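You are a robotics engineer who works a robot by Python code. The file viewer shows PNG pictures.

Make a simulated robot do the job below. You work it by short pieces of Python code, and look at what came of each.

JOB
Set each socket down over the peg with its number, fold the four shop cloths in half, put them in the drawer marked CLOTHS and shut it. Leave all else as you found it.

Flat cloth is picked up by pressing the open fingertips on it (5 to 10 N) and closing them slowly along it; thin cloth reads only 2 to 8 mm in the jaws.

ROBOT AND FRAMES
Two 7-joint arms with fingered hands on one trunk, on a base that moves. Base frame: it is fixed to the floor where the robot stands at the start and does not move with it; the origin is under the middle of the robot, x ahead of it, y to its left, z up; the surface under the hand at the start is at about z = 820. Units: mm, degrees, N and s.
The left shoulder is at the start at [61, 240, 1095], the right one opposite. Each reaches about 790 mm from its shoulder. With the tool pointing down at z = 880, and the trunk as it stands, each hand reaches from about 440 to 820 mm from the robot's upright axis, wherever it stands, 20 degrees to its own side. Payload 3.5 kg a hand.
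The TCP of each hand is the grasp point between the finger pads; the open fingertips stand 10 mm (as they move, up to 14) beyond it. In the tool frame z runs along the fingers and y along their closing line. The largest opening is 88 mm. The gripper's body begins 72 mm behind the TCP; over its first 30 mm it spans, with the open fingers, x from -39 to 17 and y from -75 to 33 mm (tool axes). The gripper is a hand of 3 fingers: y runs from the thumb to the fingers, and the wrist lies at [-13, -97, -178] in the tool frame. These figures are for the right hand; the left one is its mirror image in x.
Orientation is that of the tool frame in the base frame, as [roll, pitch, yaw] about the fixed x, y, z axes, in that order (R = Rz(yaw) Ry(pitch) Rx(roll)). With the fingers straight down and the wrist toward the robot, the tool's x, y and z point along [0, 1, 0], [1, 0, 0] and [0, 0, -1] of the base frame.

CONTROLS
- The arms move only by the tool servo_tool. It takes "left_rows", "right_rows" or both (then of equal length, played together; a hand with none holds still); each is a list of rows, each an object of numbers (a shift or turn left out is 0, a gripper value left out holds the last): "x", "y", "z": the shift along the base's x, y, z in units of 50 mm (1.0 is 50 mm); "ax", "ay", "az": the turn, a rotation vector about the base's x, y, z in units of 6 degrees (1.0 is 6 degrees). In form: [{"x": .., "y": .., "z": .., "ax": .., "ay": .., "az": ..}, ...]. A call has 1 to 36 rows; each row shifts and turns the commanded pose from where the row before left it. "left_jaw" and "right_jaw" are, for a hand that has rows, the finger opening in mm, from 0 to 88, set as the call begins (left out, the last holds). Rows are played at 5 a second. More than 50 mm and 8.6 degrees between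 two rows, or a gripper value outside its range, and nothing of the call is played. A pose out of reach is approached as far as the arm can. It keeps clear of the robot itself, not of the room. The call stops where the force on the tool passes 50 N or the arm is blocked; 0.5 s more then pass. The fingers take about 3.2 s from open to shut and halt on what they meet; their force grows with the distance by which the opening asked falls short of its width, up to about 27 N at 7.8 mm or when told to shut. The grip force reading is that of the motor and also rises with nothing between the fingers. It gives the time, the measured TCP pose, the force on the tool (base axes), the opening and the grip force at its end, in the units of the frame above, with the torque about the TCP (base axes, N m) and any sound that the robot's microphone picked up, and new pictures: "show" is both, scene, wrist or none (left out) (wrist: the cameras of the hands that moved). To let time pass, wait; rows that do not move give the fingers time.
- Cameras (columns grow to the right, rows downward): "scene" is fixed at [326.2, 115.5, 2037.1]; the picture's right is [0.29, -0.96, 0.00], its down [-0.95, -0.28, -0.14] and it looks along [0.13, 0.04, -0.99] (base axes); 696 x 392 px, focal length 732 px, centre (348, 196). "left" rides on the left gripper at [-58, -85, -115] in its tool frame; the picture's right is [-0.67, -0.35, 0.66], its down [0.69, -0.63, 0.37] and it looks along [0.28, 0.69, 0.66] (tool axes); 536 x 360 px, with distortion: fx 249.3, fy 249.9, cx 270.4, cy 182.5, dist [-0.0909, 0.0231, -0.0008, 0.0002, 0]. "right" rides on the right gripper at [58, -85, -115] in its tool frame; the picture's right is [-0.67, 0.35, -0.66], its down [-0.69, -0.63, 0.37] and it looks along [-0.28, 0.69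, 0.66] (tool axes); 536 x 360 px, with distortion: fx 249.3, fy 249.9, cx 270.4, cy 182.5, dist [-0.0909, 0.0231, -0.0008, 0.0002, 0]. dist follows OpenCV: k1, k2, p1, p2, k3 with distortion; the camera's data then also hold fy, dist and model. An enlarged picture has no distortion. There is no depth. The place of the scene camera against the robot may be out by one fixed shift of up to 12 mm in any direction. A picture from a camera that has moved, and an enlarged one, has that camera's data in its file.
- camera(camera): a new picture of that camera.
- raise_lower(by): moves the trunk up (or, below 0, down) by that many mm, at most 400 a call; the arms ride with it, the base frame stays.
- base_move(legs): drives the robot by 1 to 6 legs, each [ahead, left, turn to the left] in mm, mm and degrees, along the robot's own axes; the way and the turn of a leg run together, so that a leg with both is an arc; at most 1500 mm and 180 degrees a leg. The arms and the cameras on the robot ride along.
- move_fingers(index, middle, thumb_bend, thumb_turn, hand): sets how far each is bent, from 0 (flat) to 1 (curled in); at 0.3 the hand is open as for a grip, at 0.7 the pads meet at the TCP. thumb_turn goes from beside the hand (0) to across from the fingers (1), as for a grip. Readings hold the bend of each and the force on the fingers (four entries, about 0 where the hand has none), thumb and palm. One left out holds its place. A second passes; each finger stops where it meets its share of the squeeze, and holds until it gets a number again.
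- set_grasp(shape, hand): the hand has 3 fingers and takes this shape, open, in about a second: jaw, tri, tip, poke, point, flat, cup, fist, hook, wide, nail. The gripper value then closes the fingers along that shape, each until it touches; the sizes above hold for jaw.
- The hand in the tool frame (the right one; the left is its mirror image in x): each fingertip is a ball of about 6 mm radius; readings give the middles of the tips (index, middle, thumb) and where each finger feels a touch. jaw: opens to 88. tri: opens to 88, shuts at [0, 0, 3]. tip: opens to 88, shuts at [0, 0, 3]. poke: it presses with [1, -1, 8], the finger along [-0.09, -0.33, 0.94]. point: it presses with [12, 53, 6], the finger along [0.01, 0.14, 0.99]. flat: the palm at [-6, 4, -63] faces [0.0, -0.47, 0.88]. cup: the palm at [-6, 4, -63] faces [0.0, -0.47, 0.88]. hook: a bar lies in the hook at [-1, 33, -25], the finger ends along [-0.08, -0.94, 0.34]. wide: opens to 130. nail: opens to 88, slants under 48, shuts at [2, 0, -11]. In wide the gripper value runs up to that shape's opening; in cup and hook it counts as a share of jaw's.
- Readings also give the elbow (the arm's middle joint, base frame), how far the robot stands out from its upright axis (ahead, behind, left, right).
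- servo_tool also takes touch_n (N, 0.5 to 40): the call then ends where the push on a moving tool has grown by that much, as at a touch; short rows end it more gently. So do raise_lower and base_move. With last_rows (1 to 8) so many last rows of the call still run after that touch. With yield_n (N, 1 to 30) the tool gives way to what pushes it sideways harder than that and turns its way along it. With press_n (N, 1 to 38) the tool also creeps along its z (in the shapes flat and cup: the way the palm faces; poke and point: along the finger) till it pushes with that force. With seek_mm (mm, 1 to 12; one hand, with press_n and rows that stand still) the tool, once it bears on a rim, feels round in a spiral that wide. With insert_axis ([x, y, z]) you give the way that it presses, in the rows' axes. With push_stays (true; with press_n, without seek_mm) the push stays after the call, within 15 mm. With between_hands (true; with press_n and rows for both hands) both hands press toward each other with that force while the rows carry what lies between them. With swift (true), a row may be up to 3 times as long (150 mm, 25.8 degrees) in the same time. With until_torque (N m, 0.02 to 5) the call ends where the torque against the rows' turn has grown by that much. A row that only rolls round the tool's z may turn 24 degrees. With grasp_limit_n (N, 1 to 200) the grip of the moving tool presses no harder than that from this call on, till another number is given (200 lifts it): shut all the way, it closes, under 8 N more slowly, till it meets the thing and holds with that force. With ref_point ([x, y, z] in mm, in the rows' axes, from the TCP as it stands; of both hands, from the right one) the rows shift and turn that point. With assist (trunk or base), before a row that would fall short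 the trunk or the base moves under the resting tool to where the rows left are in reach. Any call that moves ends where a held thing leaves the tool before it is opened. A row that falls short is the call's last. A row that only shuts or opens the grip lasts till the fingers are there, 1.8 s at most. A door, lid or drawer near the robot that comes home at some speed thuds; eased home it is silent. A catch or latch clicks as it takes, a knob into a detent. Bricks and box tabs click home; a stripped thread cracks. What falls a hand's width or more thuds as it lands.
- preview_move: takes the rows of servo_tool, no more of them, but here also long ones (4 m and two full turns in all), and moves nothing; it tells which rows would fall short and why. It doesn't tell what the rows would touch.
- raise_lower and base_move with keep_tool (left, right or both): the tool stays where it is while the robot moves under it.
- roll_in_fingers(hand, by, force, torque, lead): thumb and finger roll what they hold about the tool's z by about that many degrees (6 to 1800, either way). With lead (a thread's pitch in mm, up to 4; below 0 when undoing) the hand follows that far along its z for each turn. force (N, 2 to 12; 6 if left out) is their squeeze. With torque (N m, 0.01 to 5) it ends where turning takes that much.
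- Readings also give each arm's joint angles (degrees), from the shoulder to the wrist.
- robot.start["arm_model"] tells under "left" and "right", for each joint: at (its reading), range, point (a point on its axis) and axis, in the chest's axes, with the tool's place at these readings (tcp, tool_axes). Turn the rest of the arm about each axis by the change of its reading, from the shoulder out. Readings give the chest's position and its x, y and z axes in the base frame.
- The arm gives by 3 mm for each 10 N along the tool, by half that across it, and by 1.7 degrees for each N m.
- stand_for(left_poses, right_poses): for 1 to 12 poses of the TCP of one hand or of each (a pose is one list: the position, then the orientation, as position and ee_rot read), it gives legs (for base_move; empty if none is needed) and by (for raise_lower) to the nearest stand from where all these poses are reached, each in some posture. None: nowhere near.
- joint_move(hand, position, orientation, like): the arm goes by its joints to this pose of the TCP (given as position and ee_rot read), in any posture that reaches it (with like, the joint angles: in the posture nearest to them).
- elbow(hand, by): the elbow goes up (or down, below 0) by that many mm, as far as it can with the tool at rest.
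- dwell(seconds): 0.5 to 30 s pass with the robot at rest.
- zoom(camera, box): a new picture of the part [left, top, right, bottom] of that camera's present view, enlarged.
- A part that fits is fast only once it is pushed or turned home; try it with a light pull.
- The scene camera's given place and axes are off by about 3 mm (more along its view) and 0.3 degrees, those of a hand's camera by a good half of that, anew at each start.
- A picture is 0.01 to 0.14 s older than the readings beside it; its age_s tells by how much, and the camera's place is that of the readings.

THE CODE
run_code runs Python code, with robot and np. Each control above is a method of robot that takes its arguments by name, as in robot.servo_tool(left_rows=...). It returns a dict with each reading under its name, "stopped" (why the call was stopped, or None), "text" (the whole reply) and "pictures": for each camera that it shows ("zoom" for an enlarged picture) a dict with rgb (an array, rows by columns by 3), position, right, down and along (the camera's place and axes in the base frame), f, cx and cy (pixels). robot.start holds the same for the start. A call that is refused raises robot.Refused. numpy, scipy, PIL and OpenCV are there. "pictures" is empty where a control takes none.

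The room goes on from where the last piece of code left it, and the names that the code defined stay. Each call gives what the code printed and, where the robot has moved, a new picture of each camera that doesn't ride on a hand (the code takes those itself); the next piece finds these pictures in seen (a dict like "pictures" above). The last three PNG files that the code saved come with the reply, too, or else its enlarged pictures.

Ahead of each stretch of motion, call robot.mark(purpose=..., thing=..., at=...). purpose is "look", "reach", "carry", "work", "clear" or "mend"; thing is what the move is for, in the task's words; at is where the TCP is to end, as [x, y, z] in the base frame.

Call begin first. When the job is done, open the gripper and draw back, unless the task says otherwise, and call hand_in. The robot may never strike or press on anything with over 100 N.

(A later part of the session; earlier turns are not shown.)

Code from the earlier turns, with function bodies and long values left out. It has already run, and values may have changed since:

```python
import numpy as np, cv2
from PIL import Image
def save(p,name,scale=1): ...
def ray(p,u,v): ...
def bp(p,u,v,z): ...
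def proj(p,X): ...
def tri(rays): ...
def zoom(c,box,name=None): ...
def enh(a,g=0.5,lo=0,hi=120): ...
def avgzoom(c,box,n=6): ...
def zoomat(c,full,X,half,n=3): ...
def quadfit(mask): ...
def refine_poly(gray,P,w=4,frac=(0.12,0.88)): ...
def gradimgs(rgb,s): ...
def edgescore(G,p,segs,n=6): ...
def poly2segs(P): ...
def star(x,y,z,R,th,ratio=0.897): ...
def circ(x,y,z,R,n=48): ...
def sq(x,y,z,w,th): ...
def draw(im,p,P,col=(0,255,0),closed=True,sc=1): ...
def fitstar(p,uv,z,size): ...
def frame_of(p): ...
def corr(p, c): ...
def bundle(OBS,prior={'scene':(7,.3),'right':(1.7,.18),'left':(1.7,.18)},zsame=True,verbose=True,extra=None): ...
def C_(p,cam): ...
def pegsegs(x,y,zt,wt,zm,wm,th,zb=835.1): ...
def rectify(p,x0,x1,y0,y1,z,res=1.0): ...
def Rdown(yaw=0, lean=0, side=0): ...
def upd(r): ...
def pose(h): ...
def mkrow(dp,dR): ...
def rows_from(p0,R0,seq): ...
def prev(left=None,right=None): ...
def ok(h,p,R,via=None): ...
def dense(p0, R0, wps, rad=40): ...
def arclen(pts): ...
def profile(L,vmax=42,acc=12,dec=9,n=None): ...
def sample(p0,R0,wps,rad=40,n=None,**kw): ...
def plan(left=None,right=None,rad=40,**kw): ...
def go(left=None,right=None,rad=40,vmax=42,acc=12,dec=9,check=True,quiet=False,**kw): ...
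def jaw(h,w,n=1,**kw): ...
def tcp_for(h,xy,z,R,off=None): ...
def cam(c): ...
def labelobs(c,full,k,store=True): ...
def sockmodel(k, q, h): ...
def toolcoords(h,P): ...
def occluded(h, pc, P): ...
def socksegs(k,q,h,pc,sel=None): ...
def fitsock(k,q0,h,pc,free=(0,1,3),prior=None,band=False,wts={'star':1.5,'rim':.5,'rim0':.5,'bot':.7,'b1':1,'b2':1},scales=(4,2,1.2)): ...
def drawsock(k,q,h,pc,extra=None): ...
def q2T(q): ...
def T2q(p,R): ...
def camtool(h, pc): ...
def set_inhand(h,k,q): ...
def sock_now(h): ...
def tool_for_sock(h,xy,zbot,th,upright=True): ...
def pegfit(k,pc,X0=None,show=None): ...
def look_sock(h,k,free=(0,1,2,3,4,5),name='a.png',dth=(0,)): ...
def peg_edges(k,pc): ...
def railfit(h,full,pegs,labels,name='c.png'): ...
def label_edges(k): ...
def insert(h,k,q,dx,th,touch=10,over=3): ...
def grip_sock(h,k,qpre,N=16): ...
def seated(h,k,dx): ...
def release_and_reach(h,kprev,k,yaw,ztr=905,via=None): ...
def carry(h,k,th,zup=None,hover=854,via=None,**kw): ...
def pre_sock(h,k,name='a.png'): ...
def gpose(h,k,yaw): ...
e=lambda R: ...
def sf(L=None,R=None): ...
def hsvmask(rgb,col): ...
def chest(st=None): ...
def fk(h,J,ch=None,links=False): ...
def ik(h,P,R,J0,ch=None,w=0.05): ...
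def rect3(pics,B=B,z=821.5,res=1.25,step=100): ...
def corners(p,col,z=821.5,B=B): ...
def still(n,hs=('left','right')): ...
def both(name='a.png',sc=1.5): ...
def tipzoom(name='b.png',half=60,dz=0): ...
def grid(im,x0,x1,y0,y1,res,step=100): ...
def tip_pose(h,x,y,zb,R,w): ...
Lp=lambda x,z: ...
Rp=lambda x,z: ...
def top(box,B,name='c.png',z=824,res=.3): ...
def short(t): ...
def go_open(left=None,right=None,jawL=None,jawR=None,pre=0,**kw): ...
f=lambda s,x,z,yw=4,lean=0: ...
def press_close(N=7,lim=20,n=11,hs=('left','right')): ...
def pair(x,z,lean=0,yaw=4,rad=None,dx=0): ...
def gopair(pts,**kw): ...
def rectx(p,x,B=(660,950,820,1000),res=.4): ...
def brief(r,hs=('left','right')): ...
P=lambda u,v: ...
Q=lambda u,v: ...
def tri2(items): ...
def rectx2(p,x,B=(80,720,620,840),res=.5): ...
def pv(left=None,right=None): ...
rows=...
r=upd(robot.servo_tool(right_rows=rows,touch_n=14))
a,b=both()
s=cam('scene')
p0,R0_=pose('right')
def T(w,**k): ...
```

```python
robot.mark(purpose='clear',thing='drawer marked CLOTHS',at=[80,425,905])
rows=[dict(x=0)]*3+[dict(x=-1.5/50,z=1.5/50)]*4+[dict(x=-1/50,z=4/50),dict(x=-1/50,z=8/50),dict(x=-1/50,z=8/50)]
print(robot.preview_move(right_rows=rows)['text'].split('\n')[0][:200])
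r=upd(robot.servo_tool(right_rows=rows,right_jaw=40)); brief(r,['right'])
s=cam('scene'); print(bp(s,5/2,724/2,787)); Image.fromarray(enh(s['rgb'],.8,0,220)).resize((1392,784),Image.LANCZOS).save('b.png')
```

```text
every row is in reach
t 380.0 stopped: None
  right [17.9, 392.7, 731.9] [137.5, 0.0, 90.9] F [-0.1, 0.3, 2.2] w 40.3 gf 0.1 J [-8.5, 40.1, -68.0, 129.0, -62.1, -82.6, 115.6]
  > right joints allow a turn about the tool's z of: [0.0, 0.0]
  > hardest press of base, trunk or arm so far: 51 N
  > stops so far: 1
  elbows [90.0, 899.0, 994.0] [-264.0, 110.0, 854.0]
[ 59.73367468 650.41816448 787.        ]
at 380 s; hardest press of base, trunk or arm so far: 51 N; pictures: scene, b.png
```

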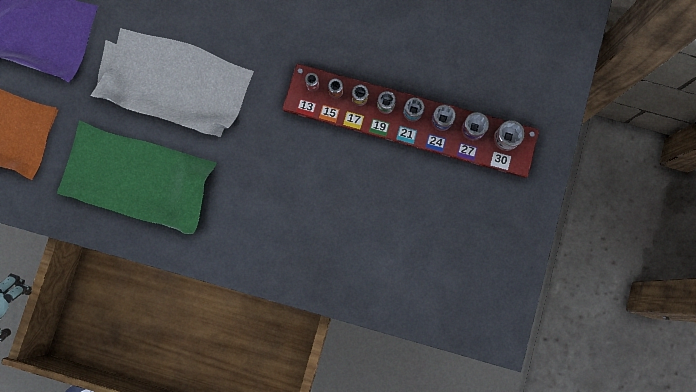

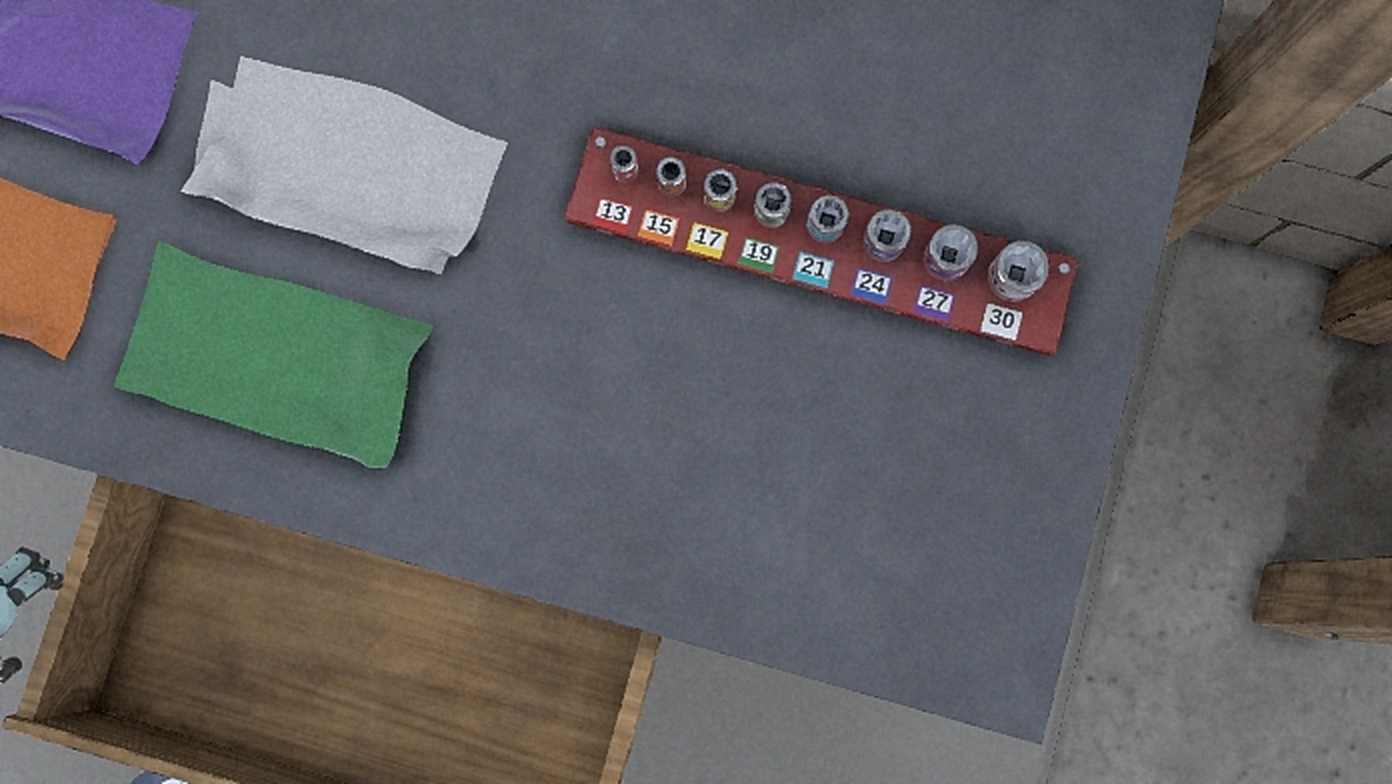

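```python
p0,R0_=pose('right')
for d in (60,80,100,120,140):
    w=[(np.array([10+d,394,770.]),Rdown(1,35)),(np.array([18+d,405,825.]),Rdown(2,20)),(np.array([max(80+d,190),428,890.]),Rdown(4,3))]
    print(d,T(w))
```

```text
60 right hand would fall short: row 8, 9, 10, 11, 12, 13, 14, 15, 16, 17, 18, 19, 20, 21 (row 8: joint 4 at its end (1 is at the shoulder); short by 9.0 mm and 2.0 degrees; 
80 right hand would fall short: row 10, 11, 12, 13, 14, 15, 16, 17, 18, 19, 20, 21 (row 10: joint 4 at its end (1 is at the shoulder); short by 9.0 mm and 2.0 degrees; anoth
100 right hand would fall short: row 12, 13, 14, 15, 16, 17, 18, 19, 20, 21 (row 12: joint 4 at its end (1 is at the shoulder); short by 9.0 mm and 2.0 degrees; another postu
120 right hand would fall short: row 14, 17 (row 14: joint 4 at its end (1 is at the shoulder); short by 4.0 mm and 1.0 degrees; another posture of the arm reaches the last p
140 every row is in reach
at 380 s; hardest press of base, trunk or arm so far: 51 N; pictures: scene
```

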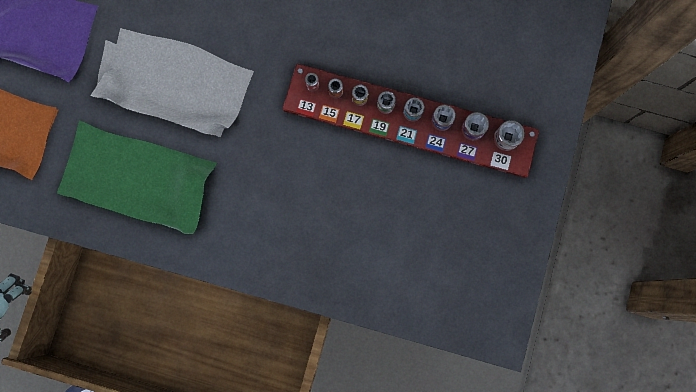

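```python
r=upd(robot.base_move(legs=[[-145,0,0]])); print(r['robot x, y, heading'],r['stopped'],r['right_position'],r['left_position'])
bx,by=r['robot x, y, heading'][:2]
w=[(np.array([bx+399,by-132,775.]),Rdown(1,35)),(np.array([bx+408,by-120,830.]),Rdown(2,20)),(np.array([bx+470,by-78,900.]),Rdown(4,3))]
wl=[(np.array([bx+470,by+104,902.]),Rdown(-4,3))]
r=go_open(left=wl,right=w,jawL=48,jawR=48,rad=25,vmax=30,acc=8,dec=8)
robot.mark(purpose='reach',thing='green shop cloth',at=[372,520,833])
r=upd(robot.base_move(legs=[[-212-bx,508-by,-r['robot x, y, heading'][2]]])); print(r['robot x, y, heading'],r['stopped'],r['right_position'],r['left_position'],r['left_elbow'],r['right_elbow'])
a,b=both()
Image.fromarray(enh(rect3([a,b],B=(280,560,350,700),z=826,res=.45,step=50),.7,0,200)).save('c.png')
```

```text
[-397.0, 521.6, 0.1] None [-127.0, 392.9, 731.8] [15.6, 608.7, 905.4]
t 385.9 stopped: None
  left [72.6, 625.4, 902.2] [176.9, 0.2, 86.0] F [-1.7, -0.9, 1.8] w 47.9 gf 0.1 J [60.1, 43.5, -42.0, 131.8, 82.5, -132.3, 117.7]
  right [72.9, 443.2, 900.2] [177.1, 0.3, 94.1] F [-1.6, 0.4, 0.4] w 45.9 gf 0.1 J [39.6, -4.4, -15.2, 128.1, 55.5, -157.3, 82.8]
  > left joints allow a turn about the tool's z of: [160.0, -30.0]
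  > right joints allow a turn about the tool's z of: [20.0, -160.0]
  > hardest press of base, trunk or arm so far: 51 N
  > stops so far: 1
  elbows [-74.0, 907.0, 964.0] [-162.0, 339.0, 832.0]
[-212.5, 508.5, -0.3] None [253.8, 429.0, 902.1] [253.8, 611.3, 904.2] [110.0, 893.0, 964.0] [21.0, 324.0, 832.0]
at 388 s; hardest press of base, trunk or arm so far: 51 N; pictures: scene, a.png, c.png
```

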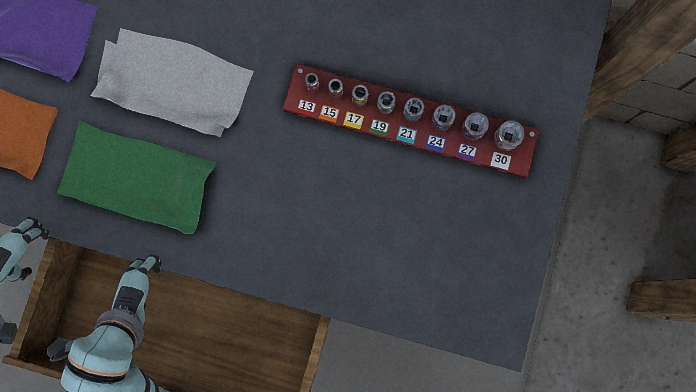

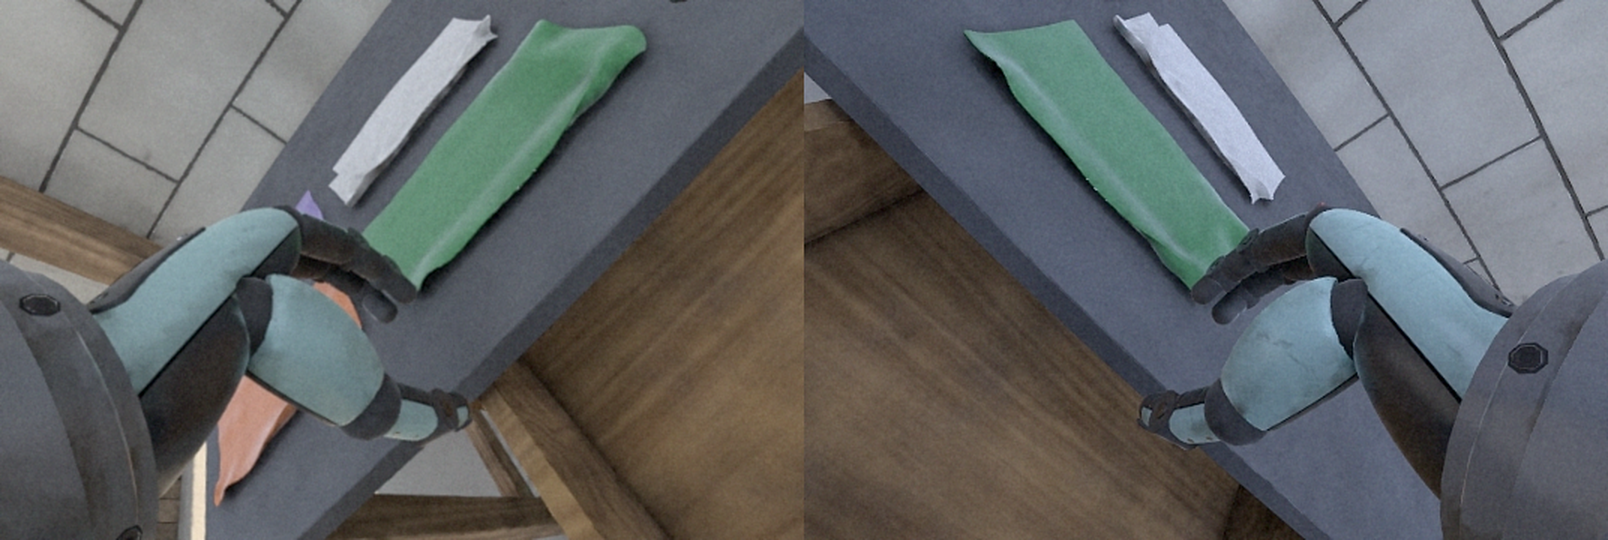

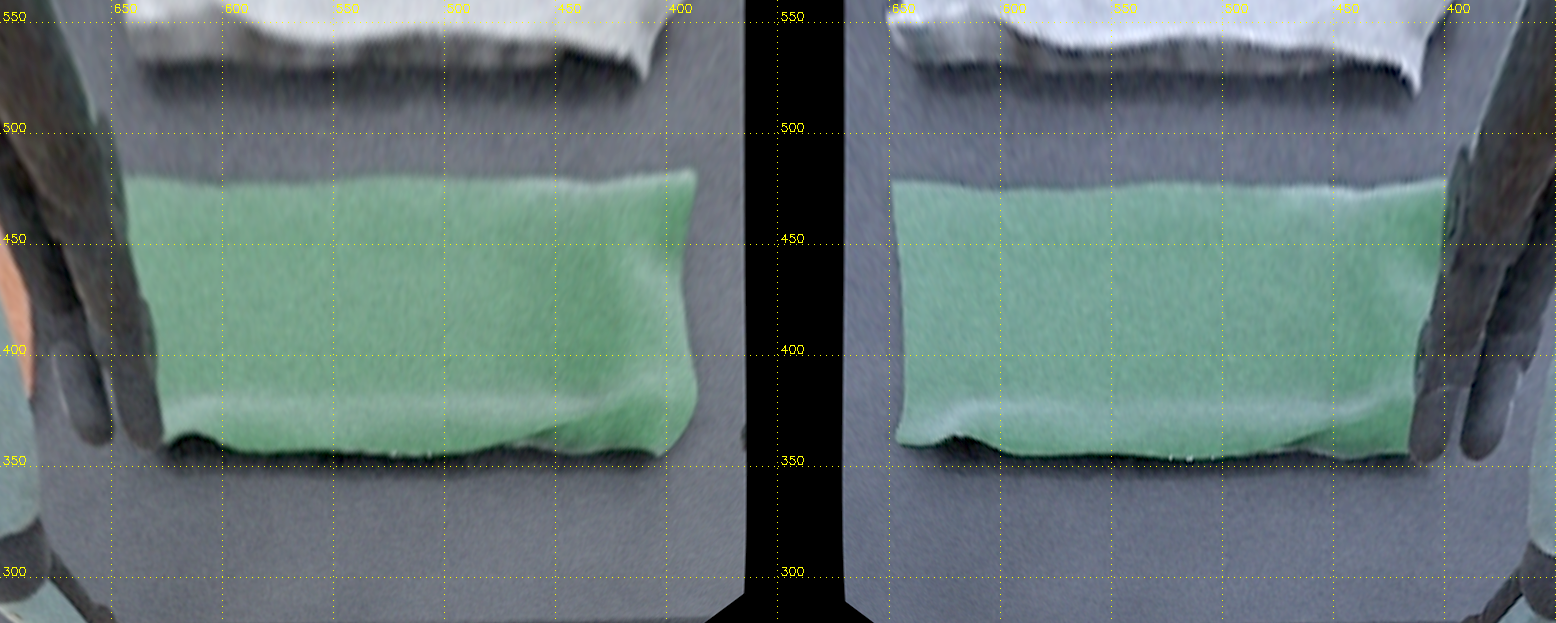

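```python
robot.mark(purpose='mend',thing='right elbow clear of the drawer',at=[254,429,962])
r=upd(robot.raise_lower(by=60)); print(r['stopped'],r['right_position'],r['left_position'],r['right_elbow'],r['left_elbow'],r['chest position'],r['chest axes'])
r=upd(robot.elbow(hand='right',by=150)); brief(r)
```

```text
None [256.8, 428.3, 959.6] [256.0, 611.2, 961.7] [40.0, 243.0, 924.0] [101.0, 912.0, 1096.0] [-199.6, 509.7, 1158.9] [[0.9915, -0.0029, -0.1303], [0.0028, 1.0, -0.0003], [0.1303, -0.0001, 0.9915]]
t 390.2 stopped: None
  left [256.0, 610.9, 962.3] [177.1, 0.2, 85.9] F [0.5, -0.7, 1.8] w 47.9 gf 0.1 J [68.1, 51.3, -56.8, 127.2, 77.6, -112.3, 115.0]
  right [256.4, 428.3, 960.5] [176.9, 0.1, 93.8] F [-2.0, -0.3, 0.6] w 45.9 gf 0.0 J [67.5, 45.3, -55.7, 125.0, 77.7, -118.0, 117.1]
  > hardest press of base, trunk or arm so far: 51 N
  > stops so far: 1
  elbows [101.0, 912.0, 1096.0] [109.0, 129.0, 1079.0]
at 390 s; hardest press of base, trunk or arm so far: 51 N; pictures: scene
```

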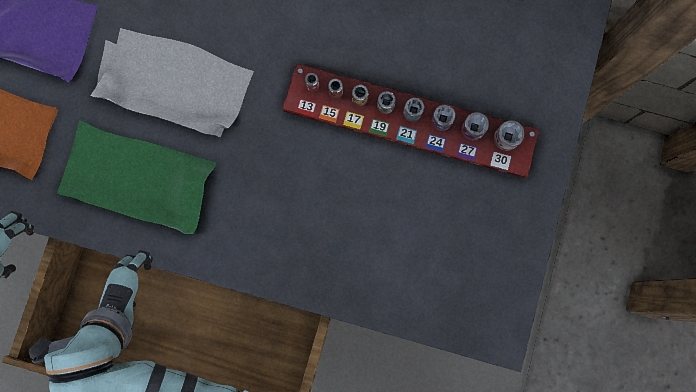

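```python
yl,yr=611,429
for x in (500,520,535,550):
    for lean in (5,12):
        pts=[pair(400,925,0),pair(x,890,lean),pair(x,833,lean)]
        print(x,lean,pv([p[0] for p in pts],[p[1] for p in pts])[:130])
yl,yr=580,400
for off in (0,-25,-40):
  for ln in (0,-12):
    pts=[pair(300+off,960,0),pair(215+off,950,ln*.5),pair(175+off,880,ln),pair(105+off,785,ln),pair(150+off,745,ln),pair(212+off,684,-15)]
    print(off,ln,robot.preview_move(**plan([p[0] for p in pts],[p[1] for p in pts],15,vmax=25,acc=25,dec=25))['text'].split('\n')[0][:200])
```

```text
500 5 every row is in reach
500 12 every row is in reach
520 5 every row is in reach
520 12 every row is in reach
535 5 left hand would fall short: row 8 (row 8: the arm is stretched; short by 21.0 mm and 0.0 degrees; the last pose is in reach with t
535 12 every row is in reach
550 5 left hand would fall short: row 7, 8 (row 7: the arm is stretched; short by 16.0 mm and 0.0 degrees; the last pose is in reach wit
550 12 left hand would fall short: row 8 (row 8: the arm is stretched; short by 22.0 mm and 0.0 degrees; the last pose is in reach with t
0 0 every row is in reach
0 -12 every row is in reach
-25 0 every row is in reach
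-25 -12 every row is in reach
-40 0 every row is in reach
-40 -12 every row is in reach
at 390 s; hardest press of base, trunk or arm so far: 51 N; pictures: scene
```

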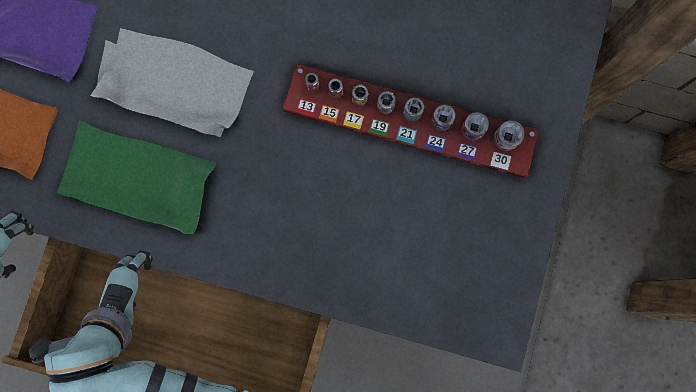

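```python
robot.mark(purpose='reach',thing='green shop cloth',at=[370,520,833])
yl,yr=613,429
pts=[pair(355,900,5),pair(370,862,5),pair(370,833.3,5)]
r=go_open(left=[p[0] for p in pts],right=[p[1] for p in pts],jawL=44,jawR=44,rad=22,vmax=26,acc=8,dec=3)
a,b=both(); tipzoom('b.png',60)
```

```text
t 393.7 stopped: None
  left [370.1, 612.8, 833.7] [175.0, 0.0, 86.0] F [-0.6, -0.8, 0.7] w 43.2 gf 0.0 J [59.4, 39.2, -60.5, 93.7, 48.5, -79.7, 88.6]
  right [369.8, 429.1, 832.7] [174.9, 0.0, 94.4] F [-0.2, 0.0, 1.3] w 43.6 gf 0.1 J [59.6, 34.8, -59.6, 91.5, 47.4, -81.6, 88.5]
  > left joints allow a turn about the tool's z of: [120.0, -100.0]
  > right joints allow a turn about the tool's z of: [100.0, -120.0]
  > hardest press of base, trunk or arm so far: 51 N
  > stops so far: 1
  elbows [97.0, 871.0, 1027.0] [100.0, 167.0, 1018.0]
at 394 s; hardest press of base, trunk or arm so far: 51 N; pictures: scene, a.png, b.png
```

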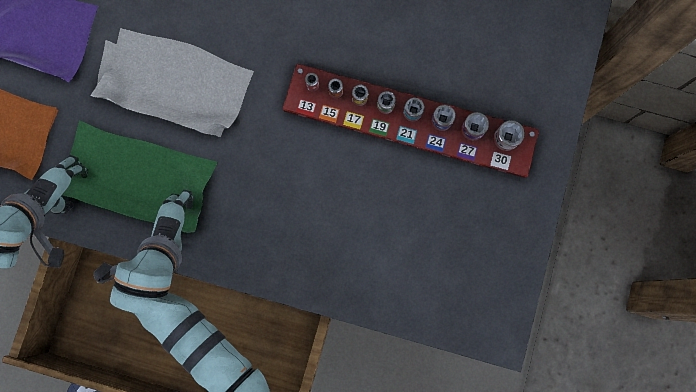

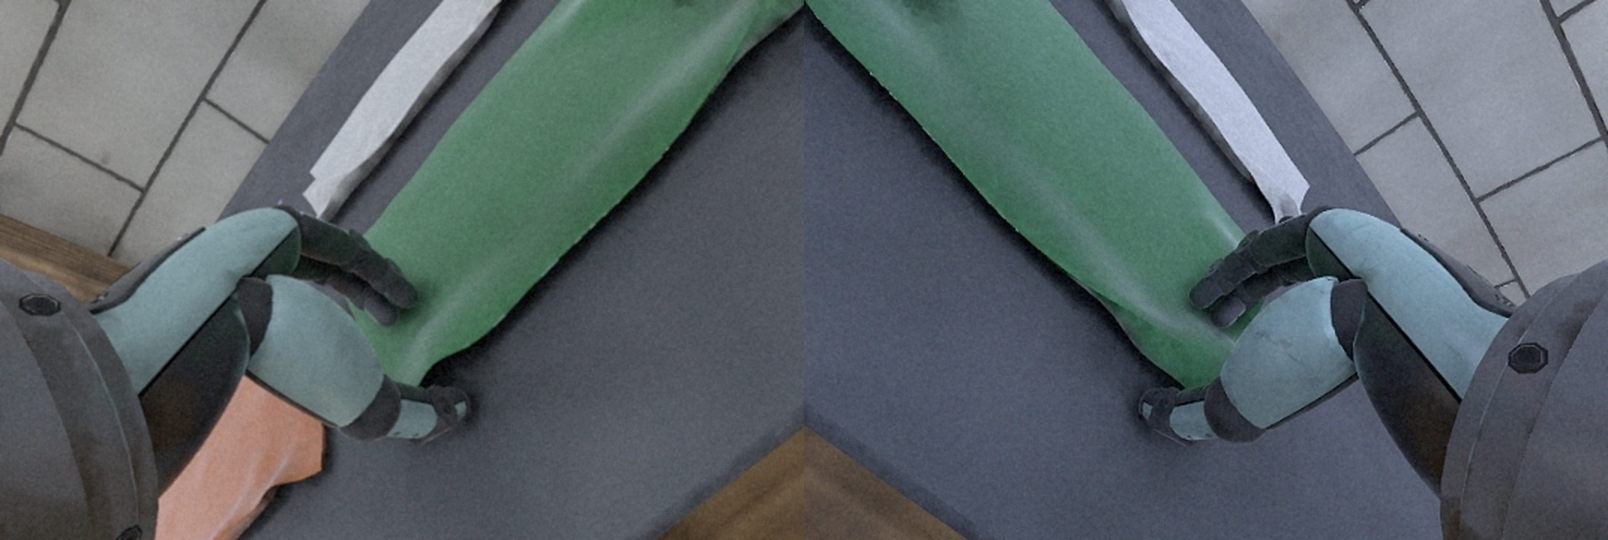

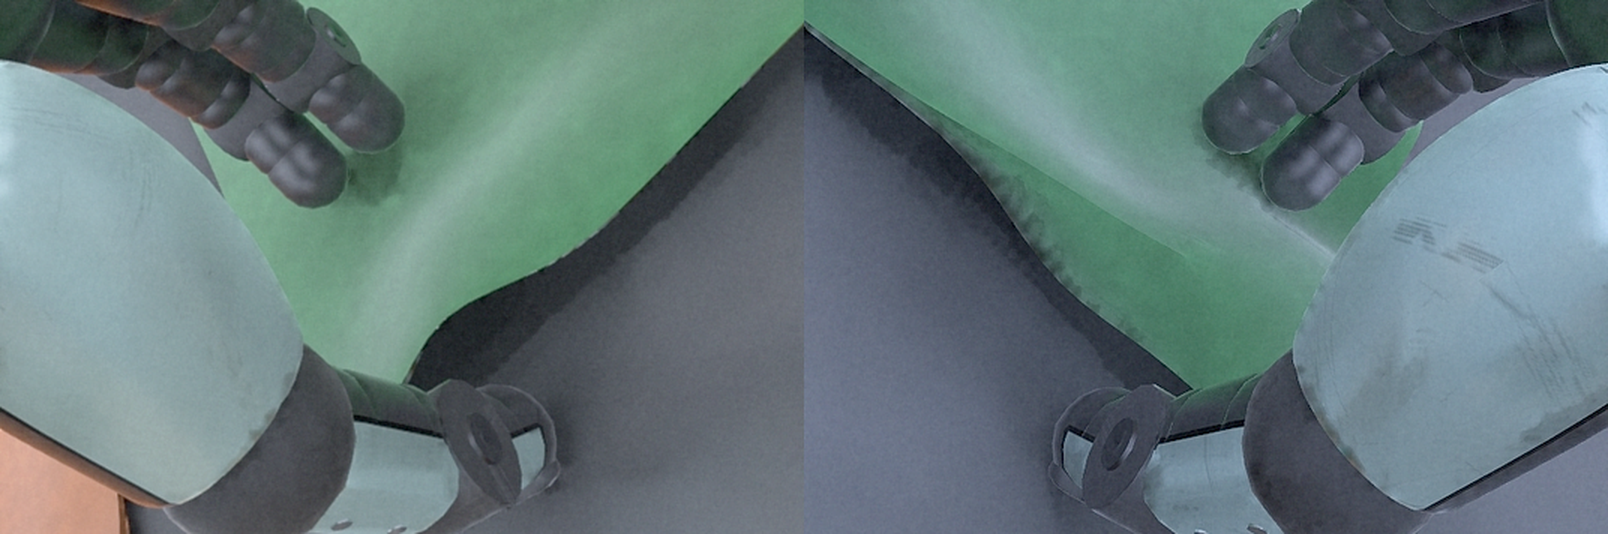

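```python
rows=[dict(x=10/7/50,z=-0.1/50)]*7+[dict(x=0)]*4
r=upd(robot.servo_tool(left_rows=rows,right_rows=rows,left_jaw=0,right_jaw=0,grasp_limit_n=14)); brief(r)
print(r['left_fingertips'],r['right_fingertips'])
a,b=both(); tipzoom('b.png',60)
```

```text
t 396.4 stopped: None
  left [380.4, 613.1, 834.4] [174.9, -0.1, 86.0] F [1.4, -0.6, 3.8] w 0.0 gf 14.1 J [60.2, 38.4, -60.3, 90.9, 48.6, -78.0, 86.7]
  right [379.1, 428.9, 832.9] [174.9, 0.0, 94.4] F [-1.8, 0.7, 5.1] w 0.0 gf 13.7 J [60.5, 34.0, -59.5, 88.8, 47.5, -80.0, 86.8]
  > left joints allow a turn about the tool's z of: [110.0, -100.0]
  > right joints allow a turn about the tool's z of: [100.0, -110.0]
  > hardest press of base, trunk or arm so far: 51 N
  > stops so far: 1
  elbows [100.0, 867.0, 1029.0] [103.0, 171.0, 1020.0]
[[-7.7, 1.8, 2.6], [8.8, 1.8, 5.2], [-0.1, -8.6, 3.3]] [[4.8, 0.9, 2.1], [-8.8, 1.3, 2.3], [0.9, -10.7, 2.6]]
at 397 s; hardest press of base, trunk or arm so far: 51 N; pictures: scene, a.png, b.png
```

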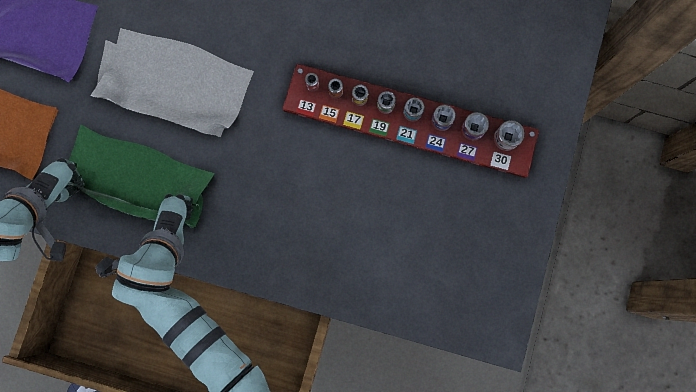

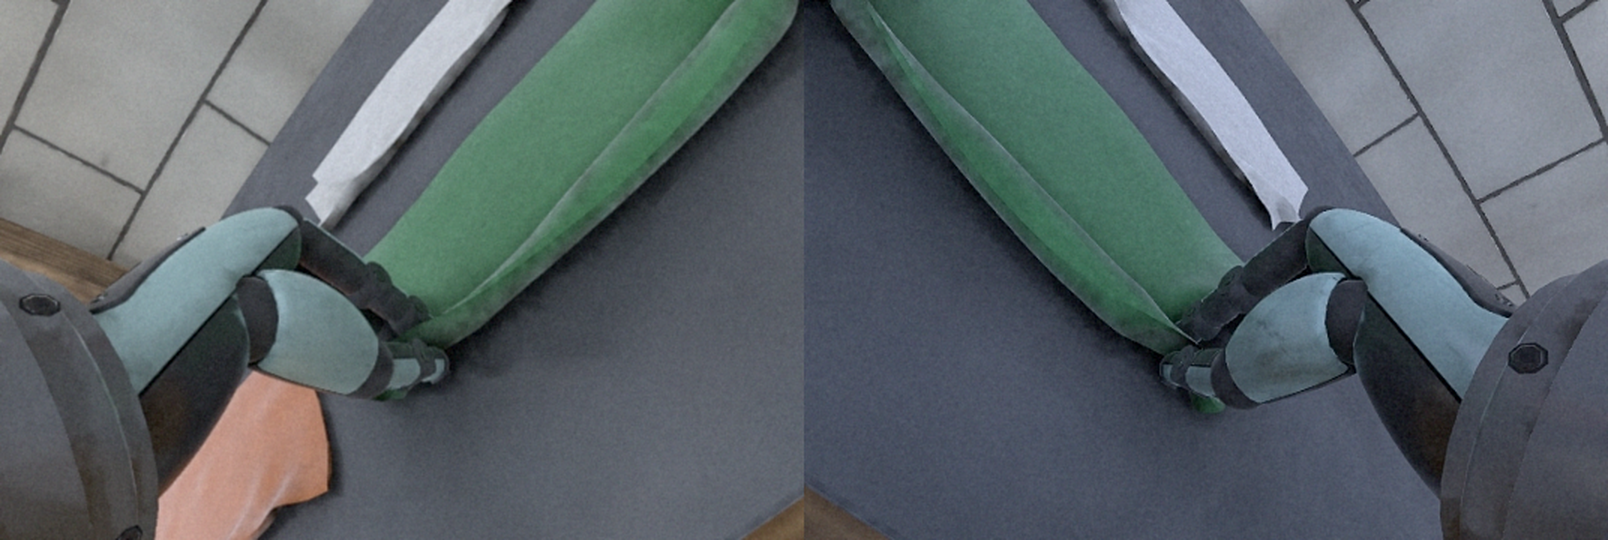

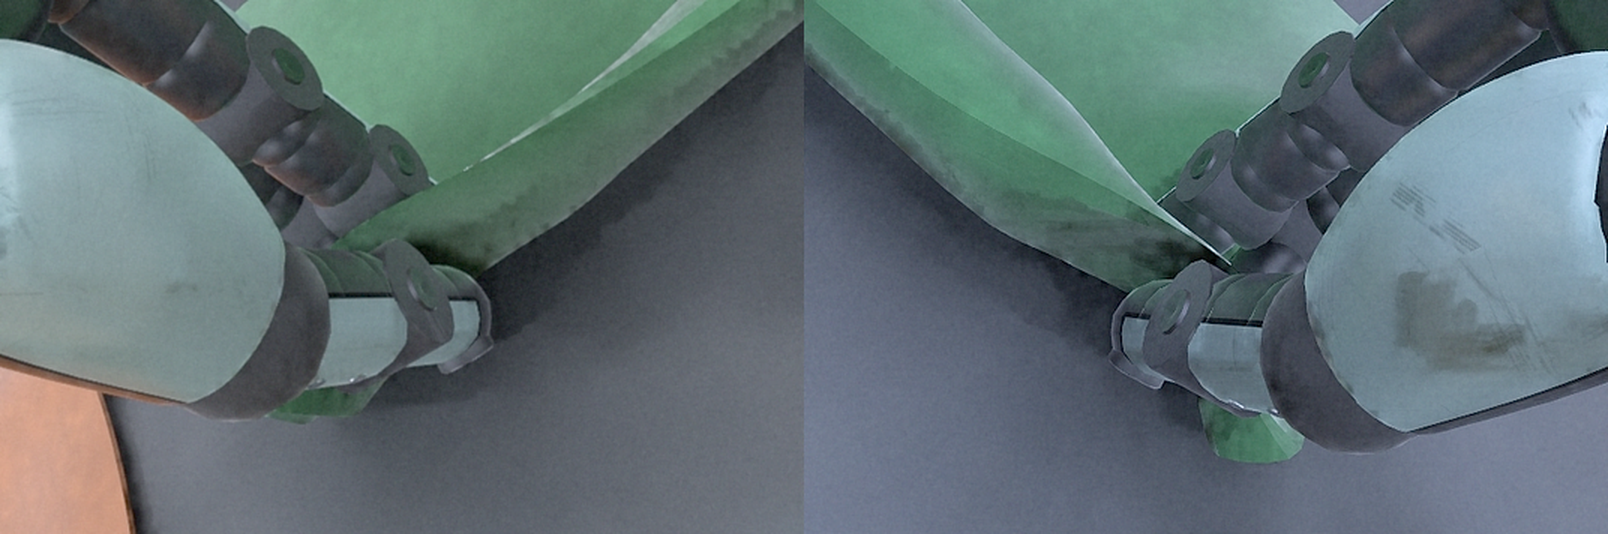

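```python
robot.mark(purpose='carry',thing='green shop cloth',at=[212,485,684])
yl,yr=612.5,429.5
r=gopair([pair(381,862,3)],vmax=10,acc=4,dec=8,quiet=True); print(r['left_finger_force'],r['right_finger_force'],r['stopped'])
if r['stopped'] is None and min(r['left_finger_force'],r['right_finger_force'])>12:
    p1=pair(385,962,0)
    yl,yr=576,394
    r=gopair([p1,pair(215,958,0),pair(150,860,-4)],rad=40,vmax=24,acc=6,dec=5)
a,b=both()
zz=avgzoom('scene',[0,200,340,392],3); im1=enh(zz['rgb'],.7,0,200)
Image.fromarray(im1).resize((im1.shape[1]*2,im1.shape[0]*2),Image.LANCZOS).save('b.png')
```

```text
14.4 13.8 None
t 402.8 stopped: None
  left [150.2, 575.6, 859.9] [-176.0, 0.2, 86.0] F [1.3, -0.8, 1.5] w 0.0 gf 14.0 J [62.3, 42.1, -74.7, 134.0, 70.2, -120.2, 135.8]
  right [150.2, 393.6, 859.3] [-176.2, 0.0, 94.0] F [-0.8, -0.3, 0.6] w 0.0 gf 13.9 J [52.4, 50.5, -66.7, 138.6, 65.6, -116.3, 124.9]
  > left joints allow a turn about the tool's z of: [330.0, -20.0]
  > right joints allow a turn about the tool's z of: [20.0, -330.0]
  > hardest press of base, trunk or arm so far: 51 N
  > stops so far: 1
  elbows [99.0, 880.0, 1041.0] [55.0, 89.0, 1029.0]
at 404 s; hardest press of base, trunk or arm so far: 51 N; pictures: scene, a.png, b.png
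```

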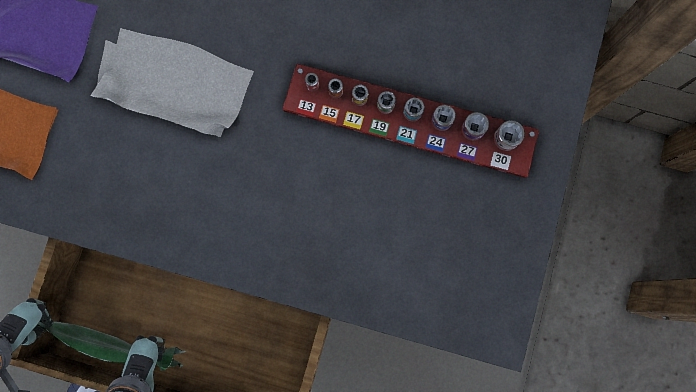

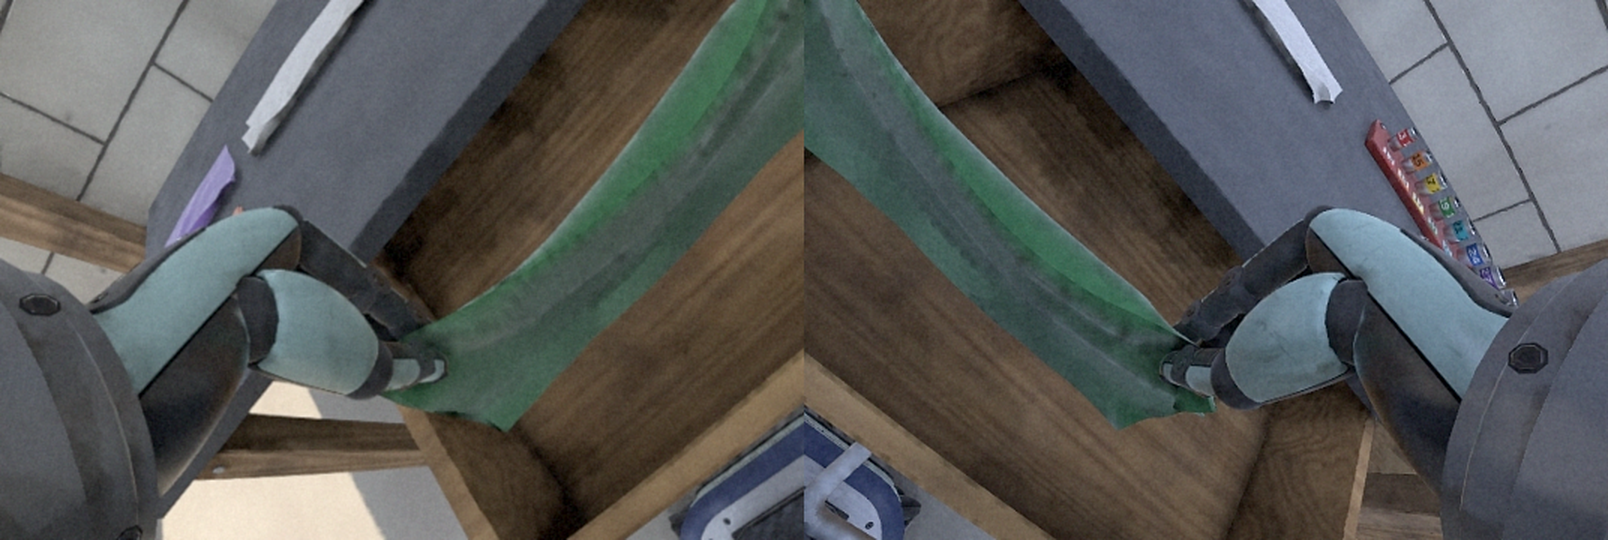

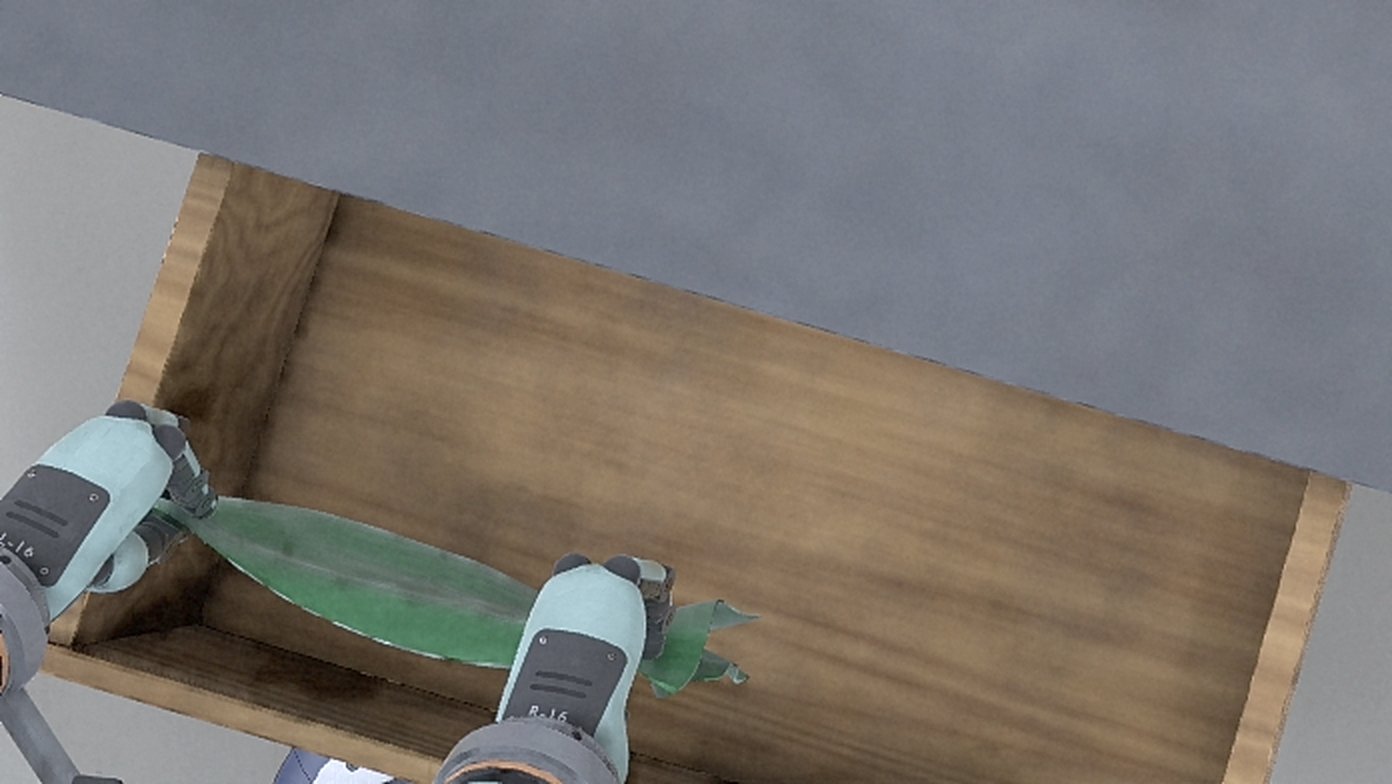

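```python
yl,yr=563,381
pts=[pair(100,800,-6),pair(100,776,-6),pair(155,752,-8),pair(195,712,-14)]
r=gopair(pts,rad=14,vmax=16,acc=5,dec=8)
if r['stopped'] is None and min(r['left_elbow'][2],r['right_elbow'][2])>900:
    r=gopair([pair(217,685,-20)],vmax=10,acc=6,dec=4)
a,b=both()
zz=avgzoom('scene',[0,200,340,392],3); im1=enh(zz['rgb'],.7,0,200)
Image.fromarray(im1).resize((im1.shape[1]*2,im1.shape[0]*2),Image.LANCZOS).save('b.png')
```

```text
t 410.1 stopped: None
  left [195.1, 562.8, 712.3] [-165.8, -0.3, 85.8] F [-1.9, -1.2, 1.1] w 0.0 gf 14.3 J [58.1, 33.6, -83.0, 101.2, 55.7, -86.3, 111.5]
  right [194.7, 381.4, 711.5] [-165.9, 0.0, 93.7] F [-1.4, -0.2, 1.6] w 0.0 gf 14.3 J [49.3, 44.8, -75.7, 107.3, 52.1, -82.4, 102.0]
  > left joints allow a turn about the tool's z of: [50.0, -50.0]
  > right joints allow a turn about the tool's z of: [60.0, -50.0]
  > hardest press of base, trunk or arm so far: 51 N
  > stops so far: 1
  elbows [91.0, 847.0, 1000.0] [49.0, 108.0, 998.0]
t 411.8 stopped: None
  left [216.4, 563.2, 684.9] [-160.1, 0.0, 85.8] F [-0.6, 0.0, 1.6] w 0.0 gf 13.7 J [58.7, 30.1, -82.3, 88.8, 61.3, -78.3, 100.3]
  right [217.3, 381.1, 683.6] [-160.2, 0.1, 94.2] F [-1.5, -0.4, 0.0] w 0.0 gf 13.7 J [51.5, 40.5, -75.9, 94.5, 59.0, -76.0, 91.4]
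  > left joints allow a turn about the tool's z of: [110.0, -70.0]
  > right joints allow a turn about the tool's z of: [70.0, -120.0]
  > hardest press of base, trunk or arm so far: 51 N
  > stops so far: 1
  elbows [95.0, 829.0, 996.0] [62.0, 130.0, 994.0]
at 412 s; hardest press of base, trunk or arm so far: 51 N; pictures: scene, a.png, b.png
```

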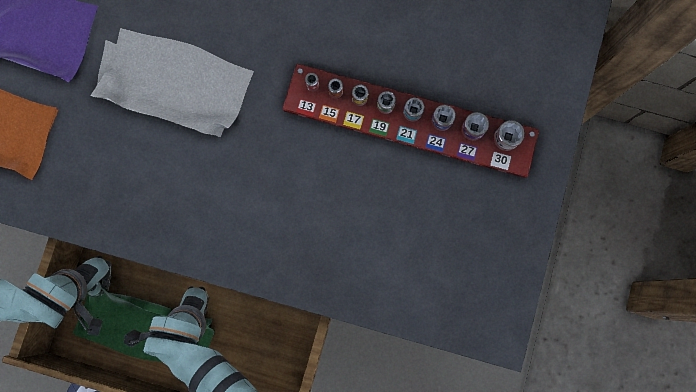

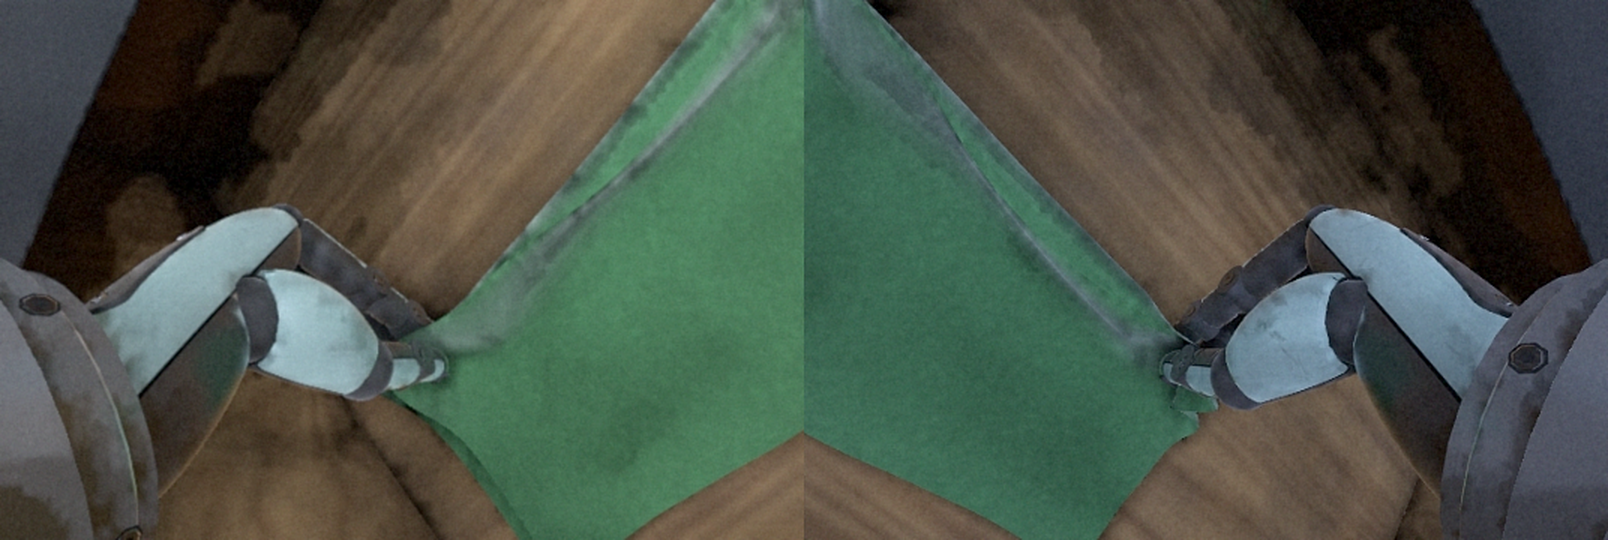

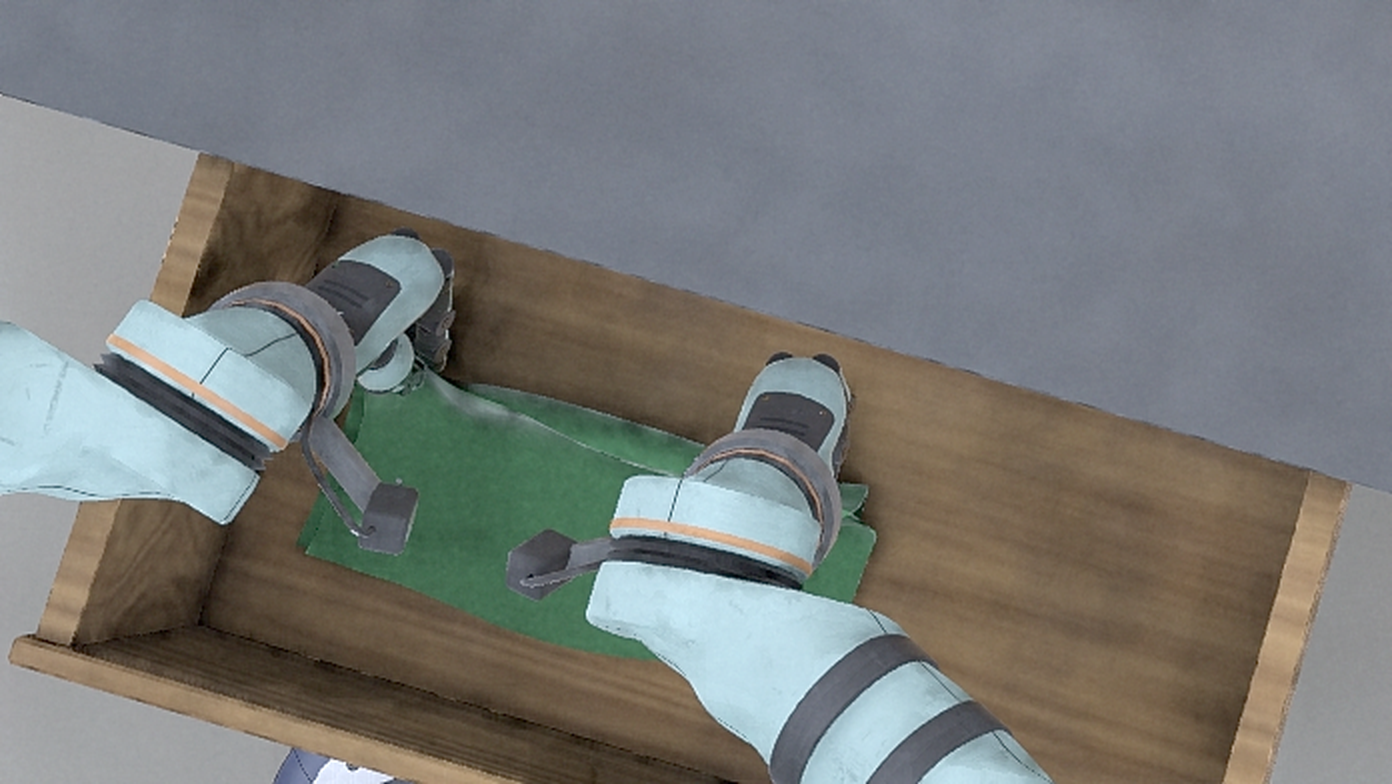

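```python
robot.mark(purpose='clear',thing='green shop cloth',at=[205,472,850])
rows=[dict(x=2/7/50,z=4/7/50)]*7
r=upd(robot.servo_tool(left_rows=rows,right_rows=rows,left_jaw=42,right_jaw=42)); print(r['left_position'],r['left_contact_force'],r['right_contact_force'],r['stopped'])
r=gopair([pair(218,716,-14),pair(196,760,-4),pair(196,815,0)],rad=15,vmax=18,acc=5,dec=7)
a,b=both()
zz=avgzoom('scene',[0,200,340,392],3); im1=enh(zz['rgb'],.7,0,200)
Image.fromarray(im1).resize((im1.shape[1]*2,im1.shape[0]*2),Image.LANCZOS).save('b.png')
Image.fromarray(enh(rect3([a,b],B=(60,320,310,650),z=662,res=.45,step=50),.7,0,200)).save('c.png')
```

```text
[218.7, 563.1, 689.0] [0.1, 0.0, 0.1] [-0.8, 0.4, 0.9] None
t 417.0 stopped: None
  left [195.8, 562.8, 815.7] [-179.6, 0.1, 86.3] F [0.1, -0.7, -0.1] w 41.2 gf 0.0 J [62.2, 39.3, -79.7, 121.7, 55.5, -106.2, 127.5]
  right [195.7, 381.0, 814.1] [-179.7, 0.0, 94.0] F [-1.6, 0.5, 0.2] w 40.9 gf 0.1 J [50.7, 51.8, -70.5, 127.9, 49.3, -98.3, 114.0]
  > left joints allow a turn about the tool's z of: [70.0, -30.0]
  > right joints allow a turn about the tool's z of: [40.0, -60.0]
  > hardest press of base, trunk or arm so far: 51 N
  > stops so far: 1
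  elbows [100.0, 868.0, 1032.0] [46.0, 81.0, 1026.0]
at 417 s; hardest press of base, trunk or arm so far: 51 N; pictures: scene, a.png, b.png, c.png
```

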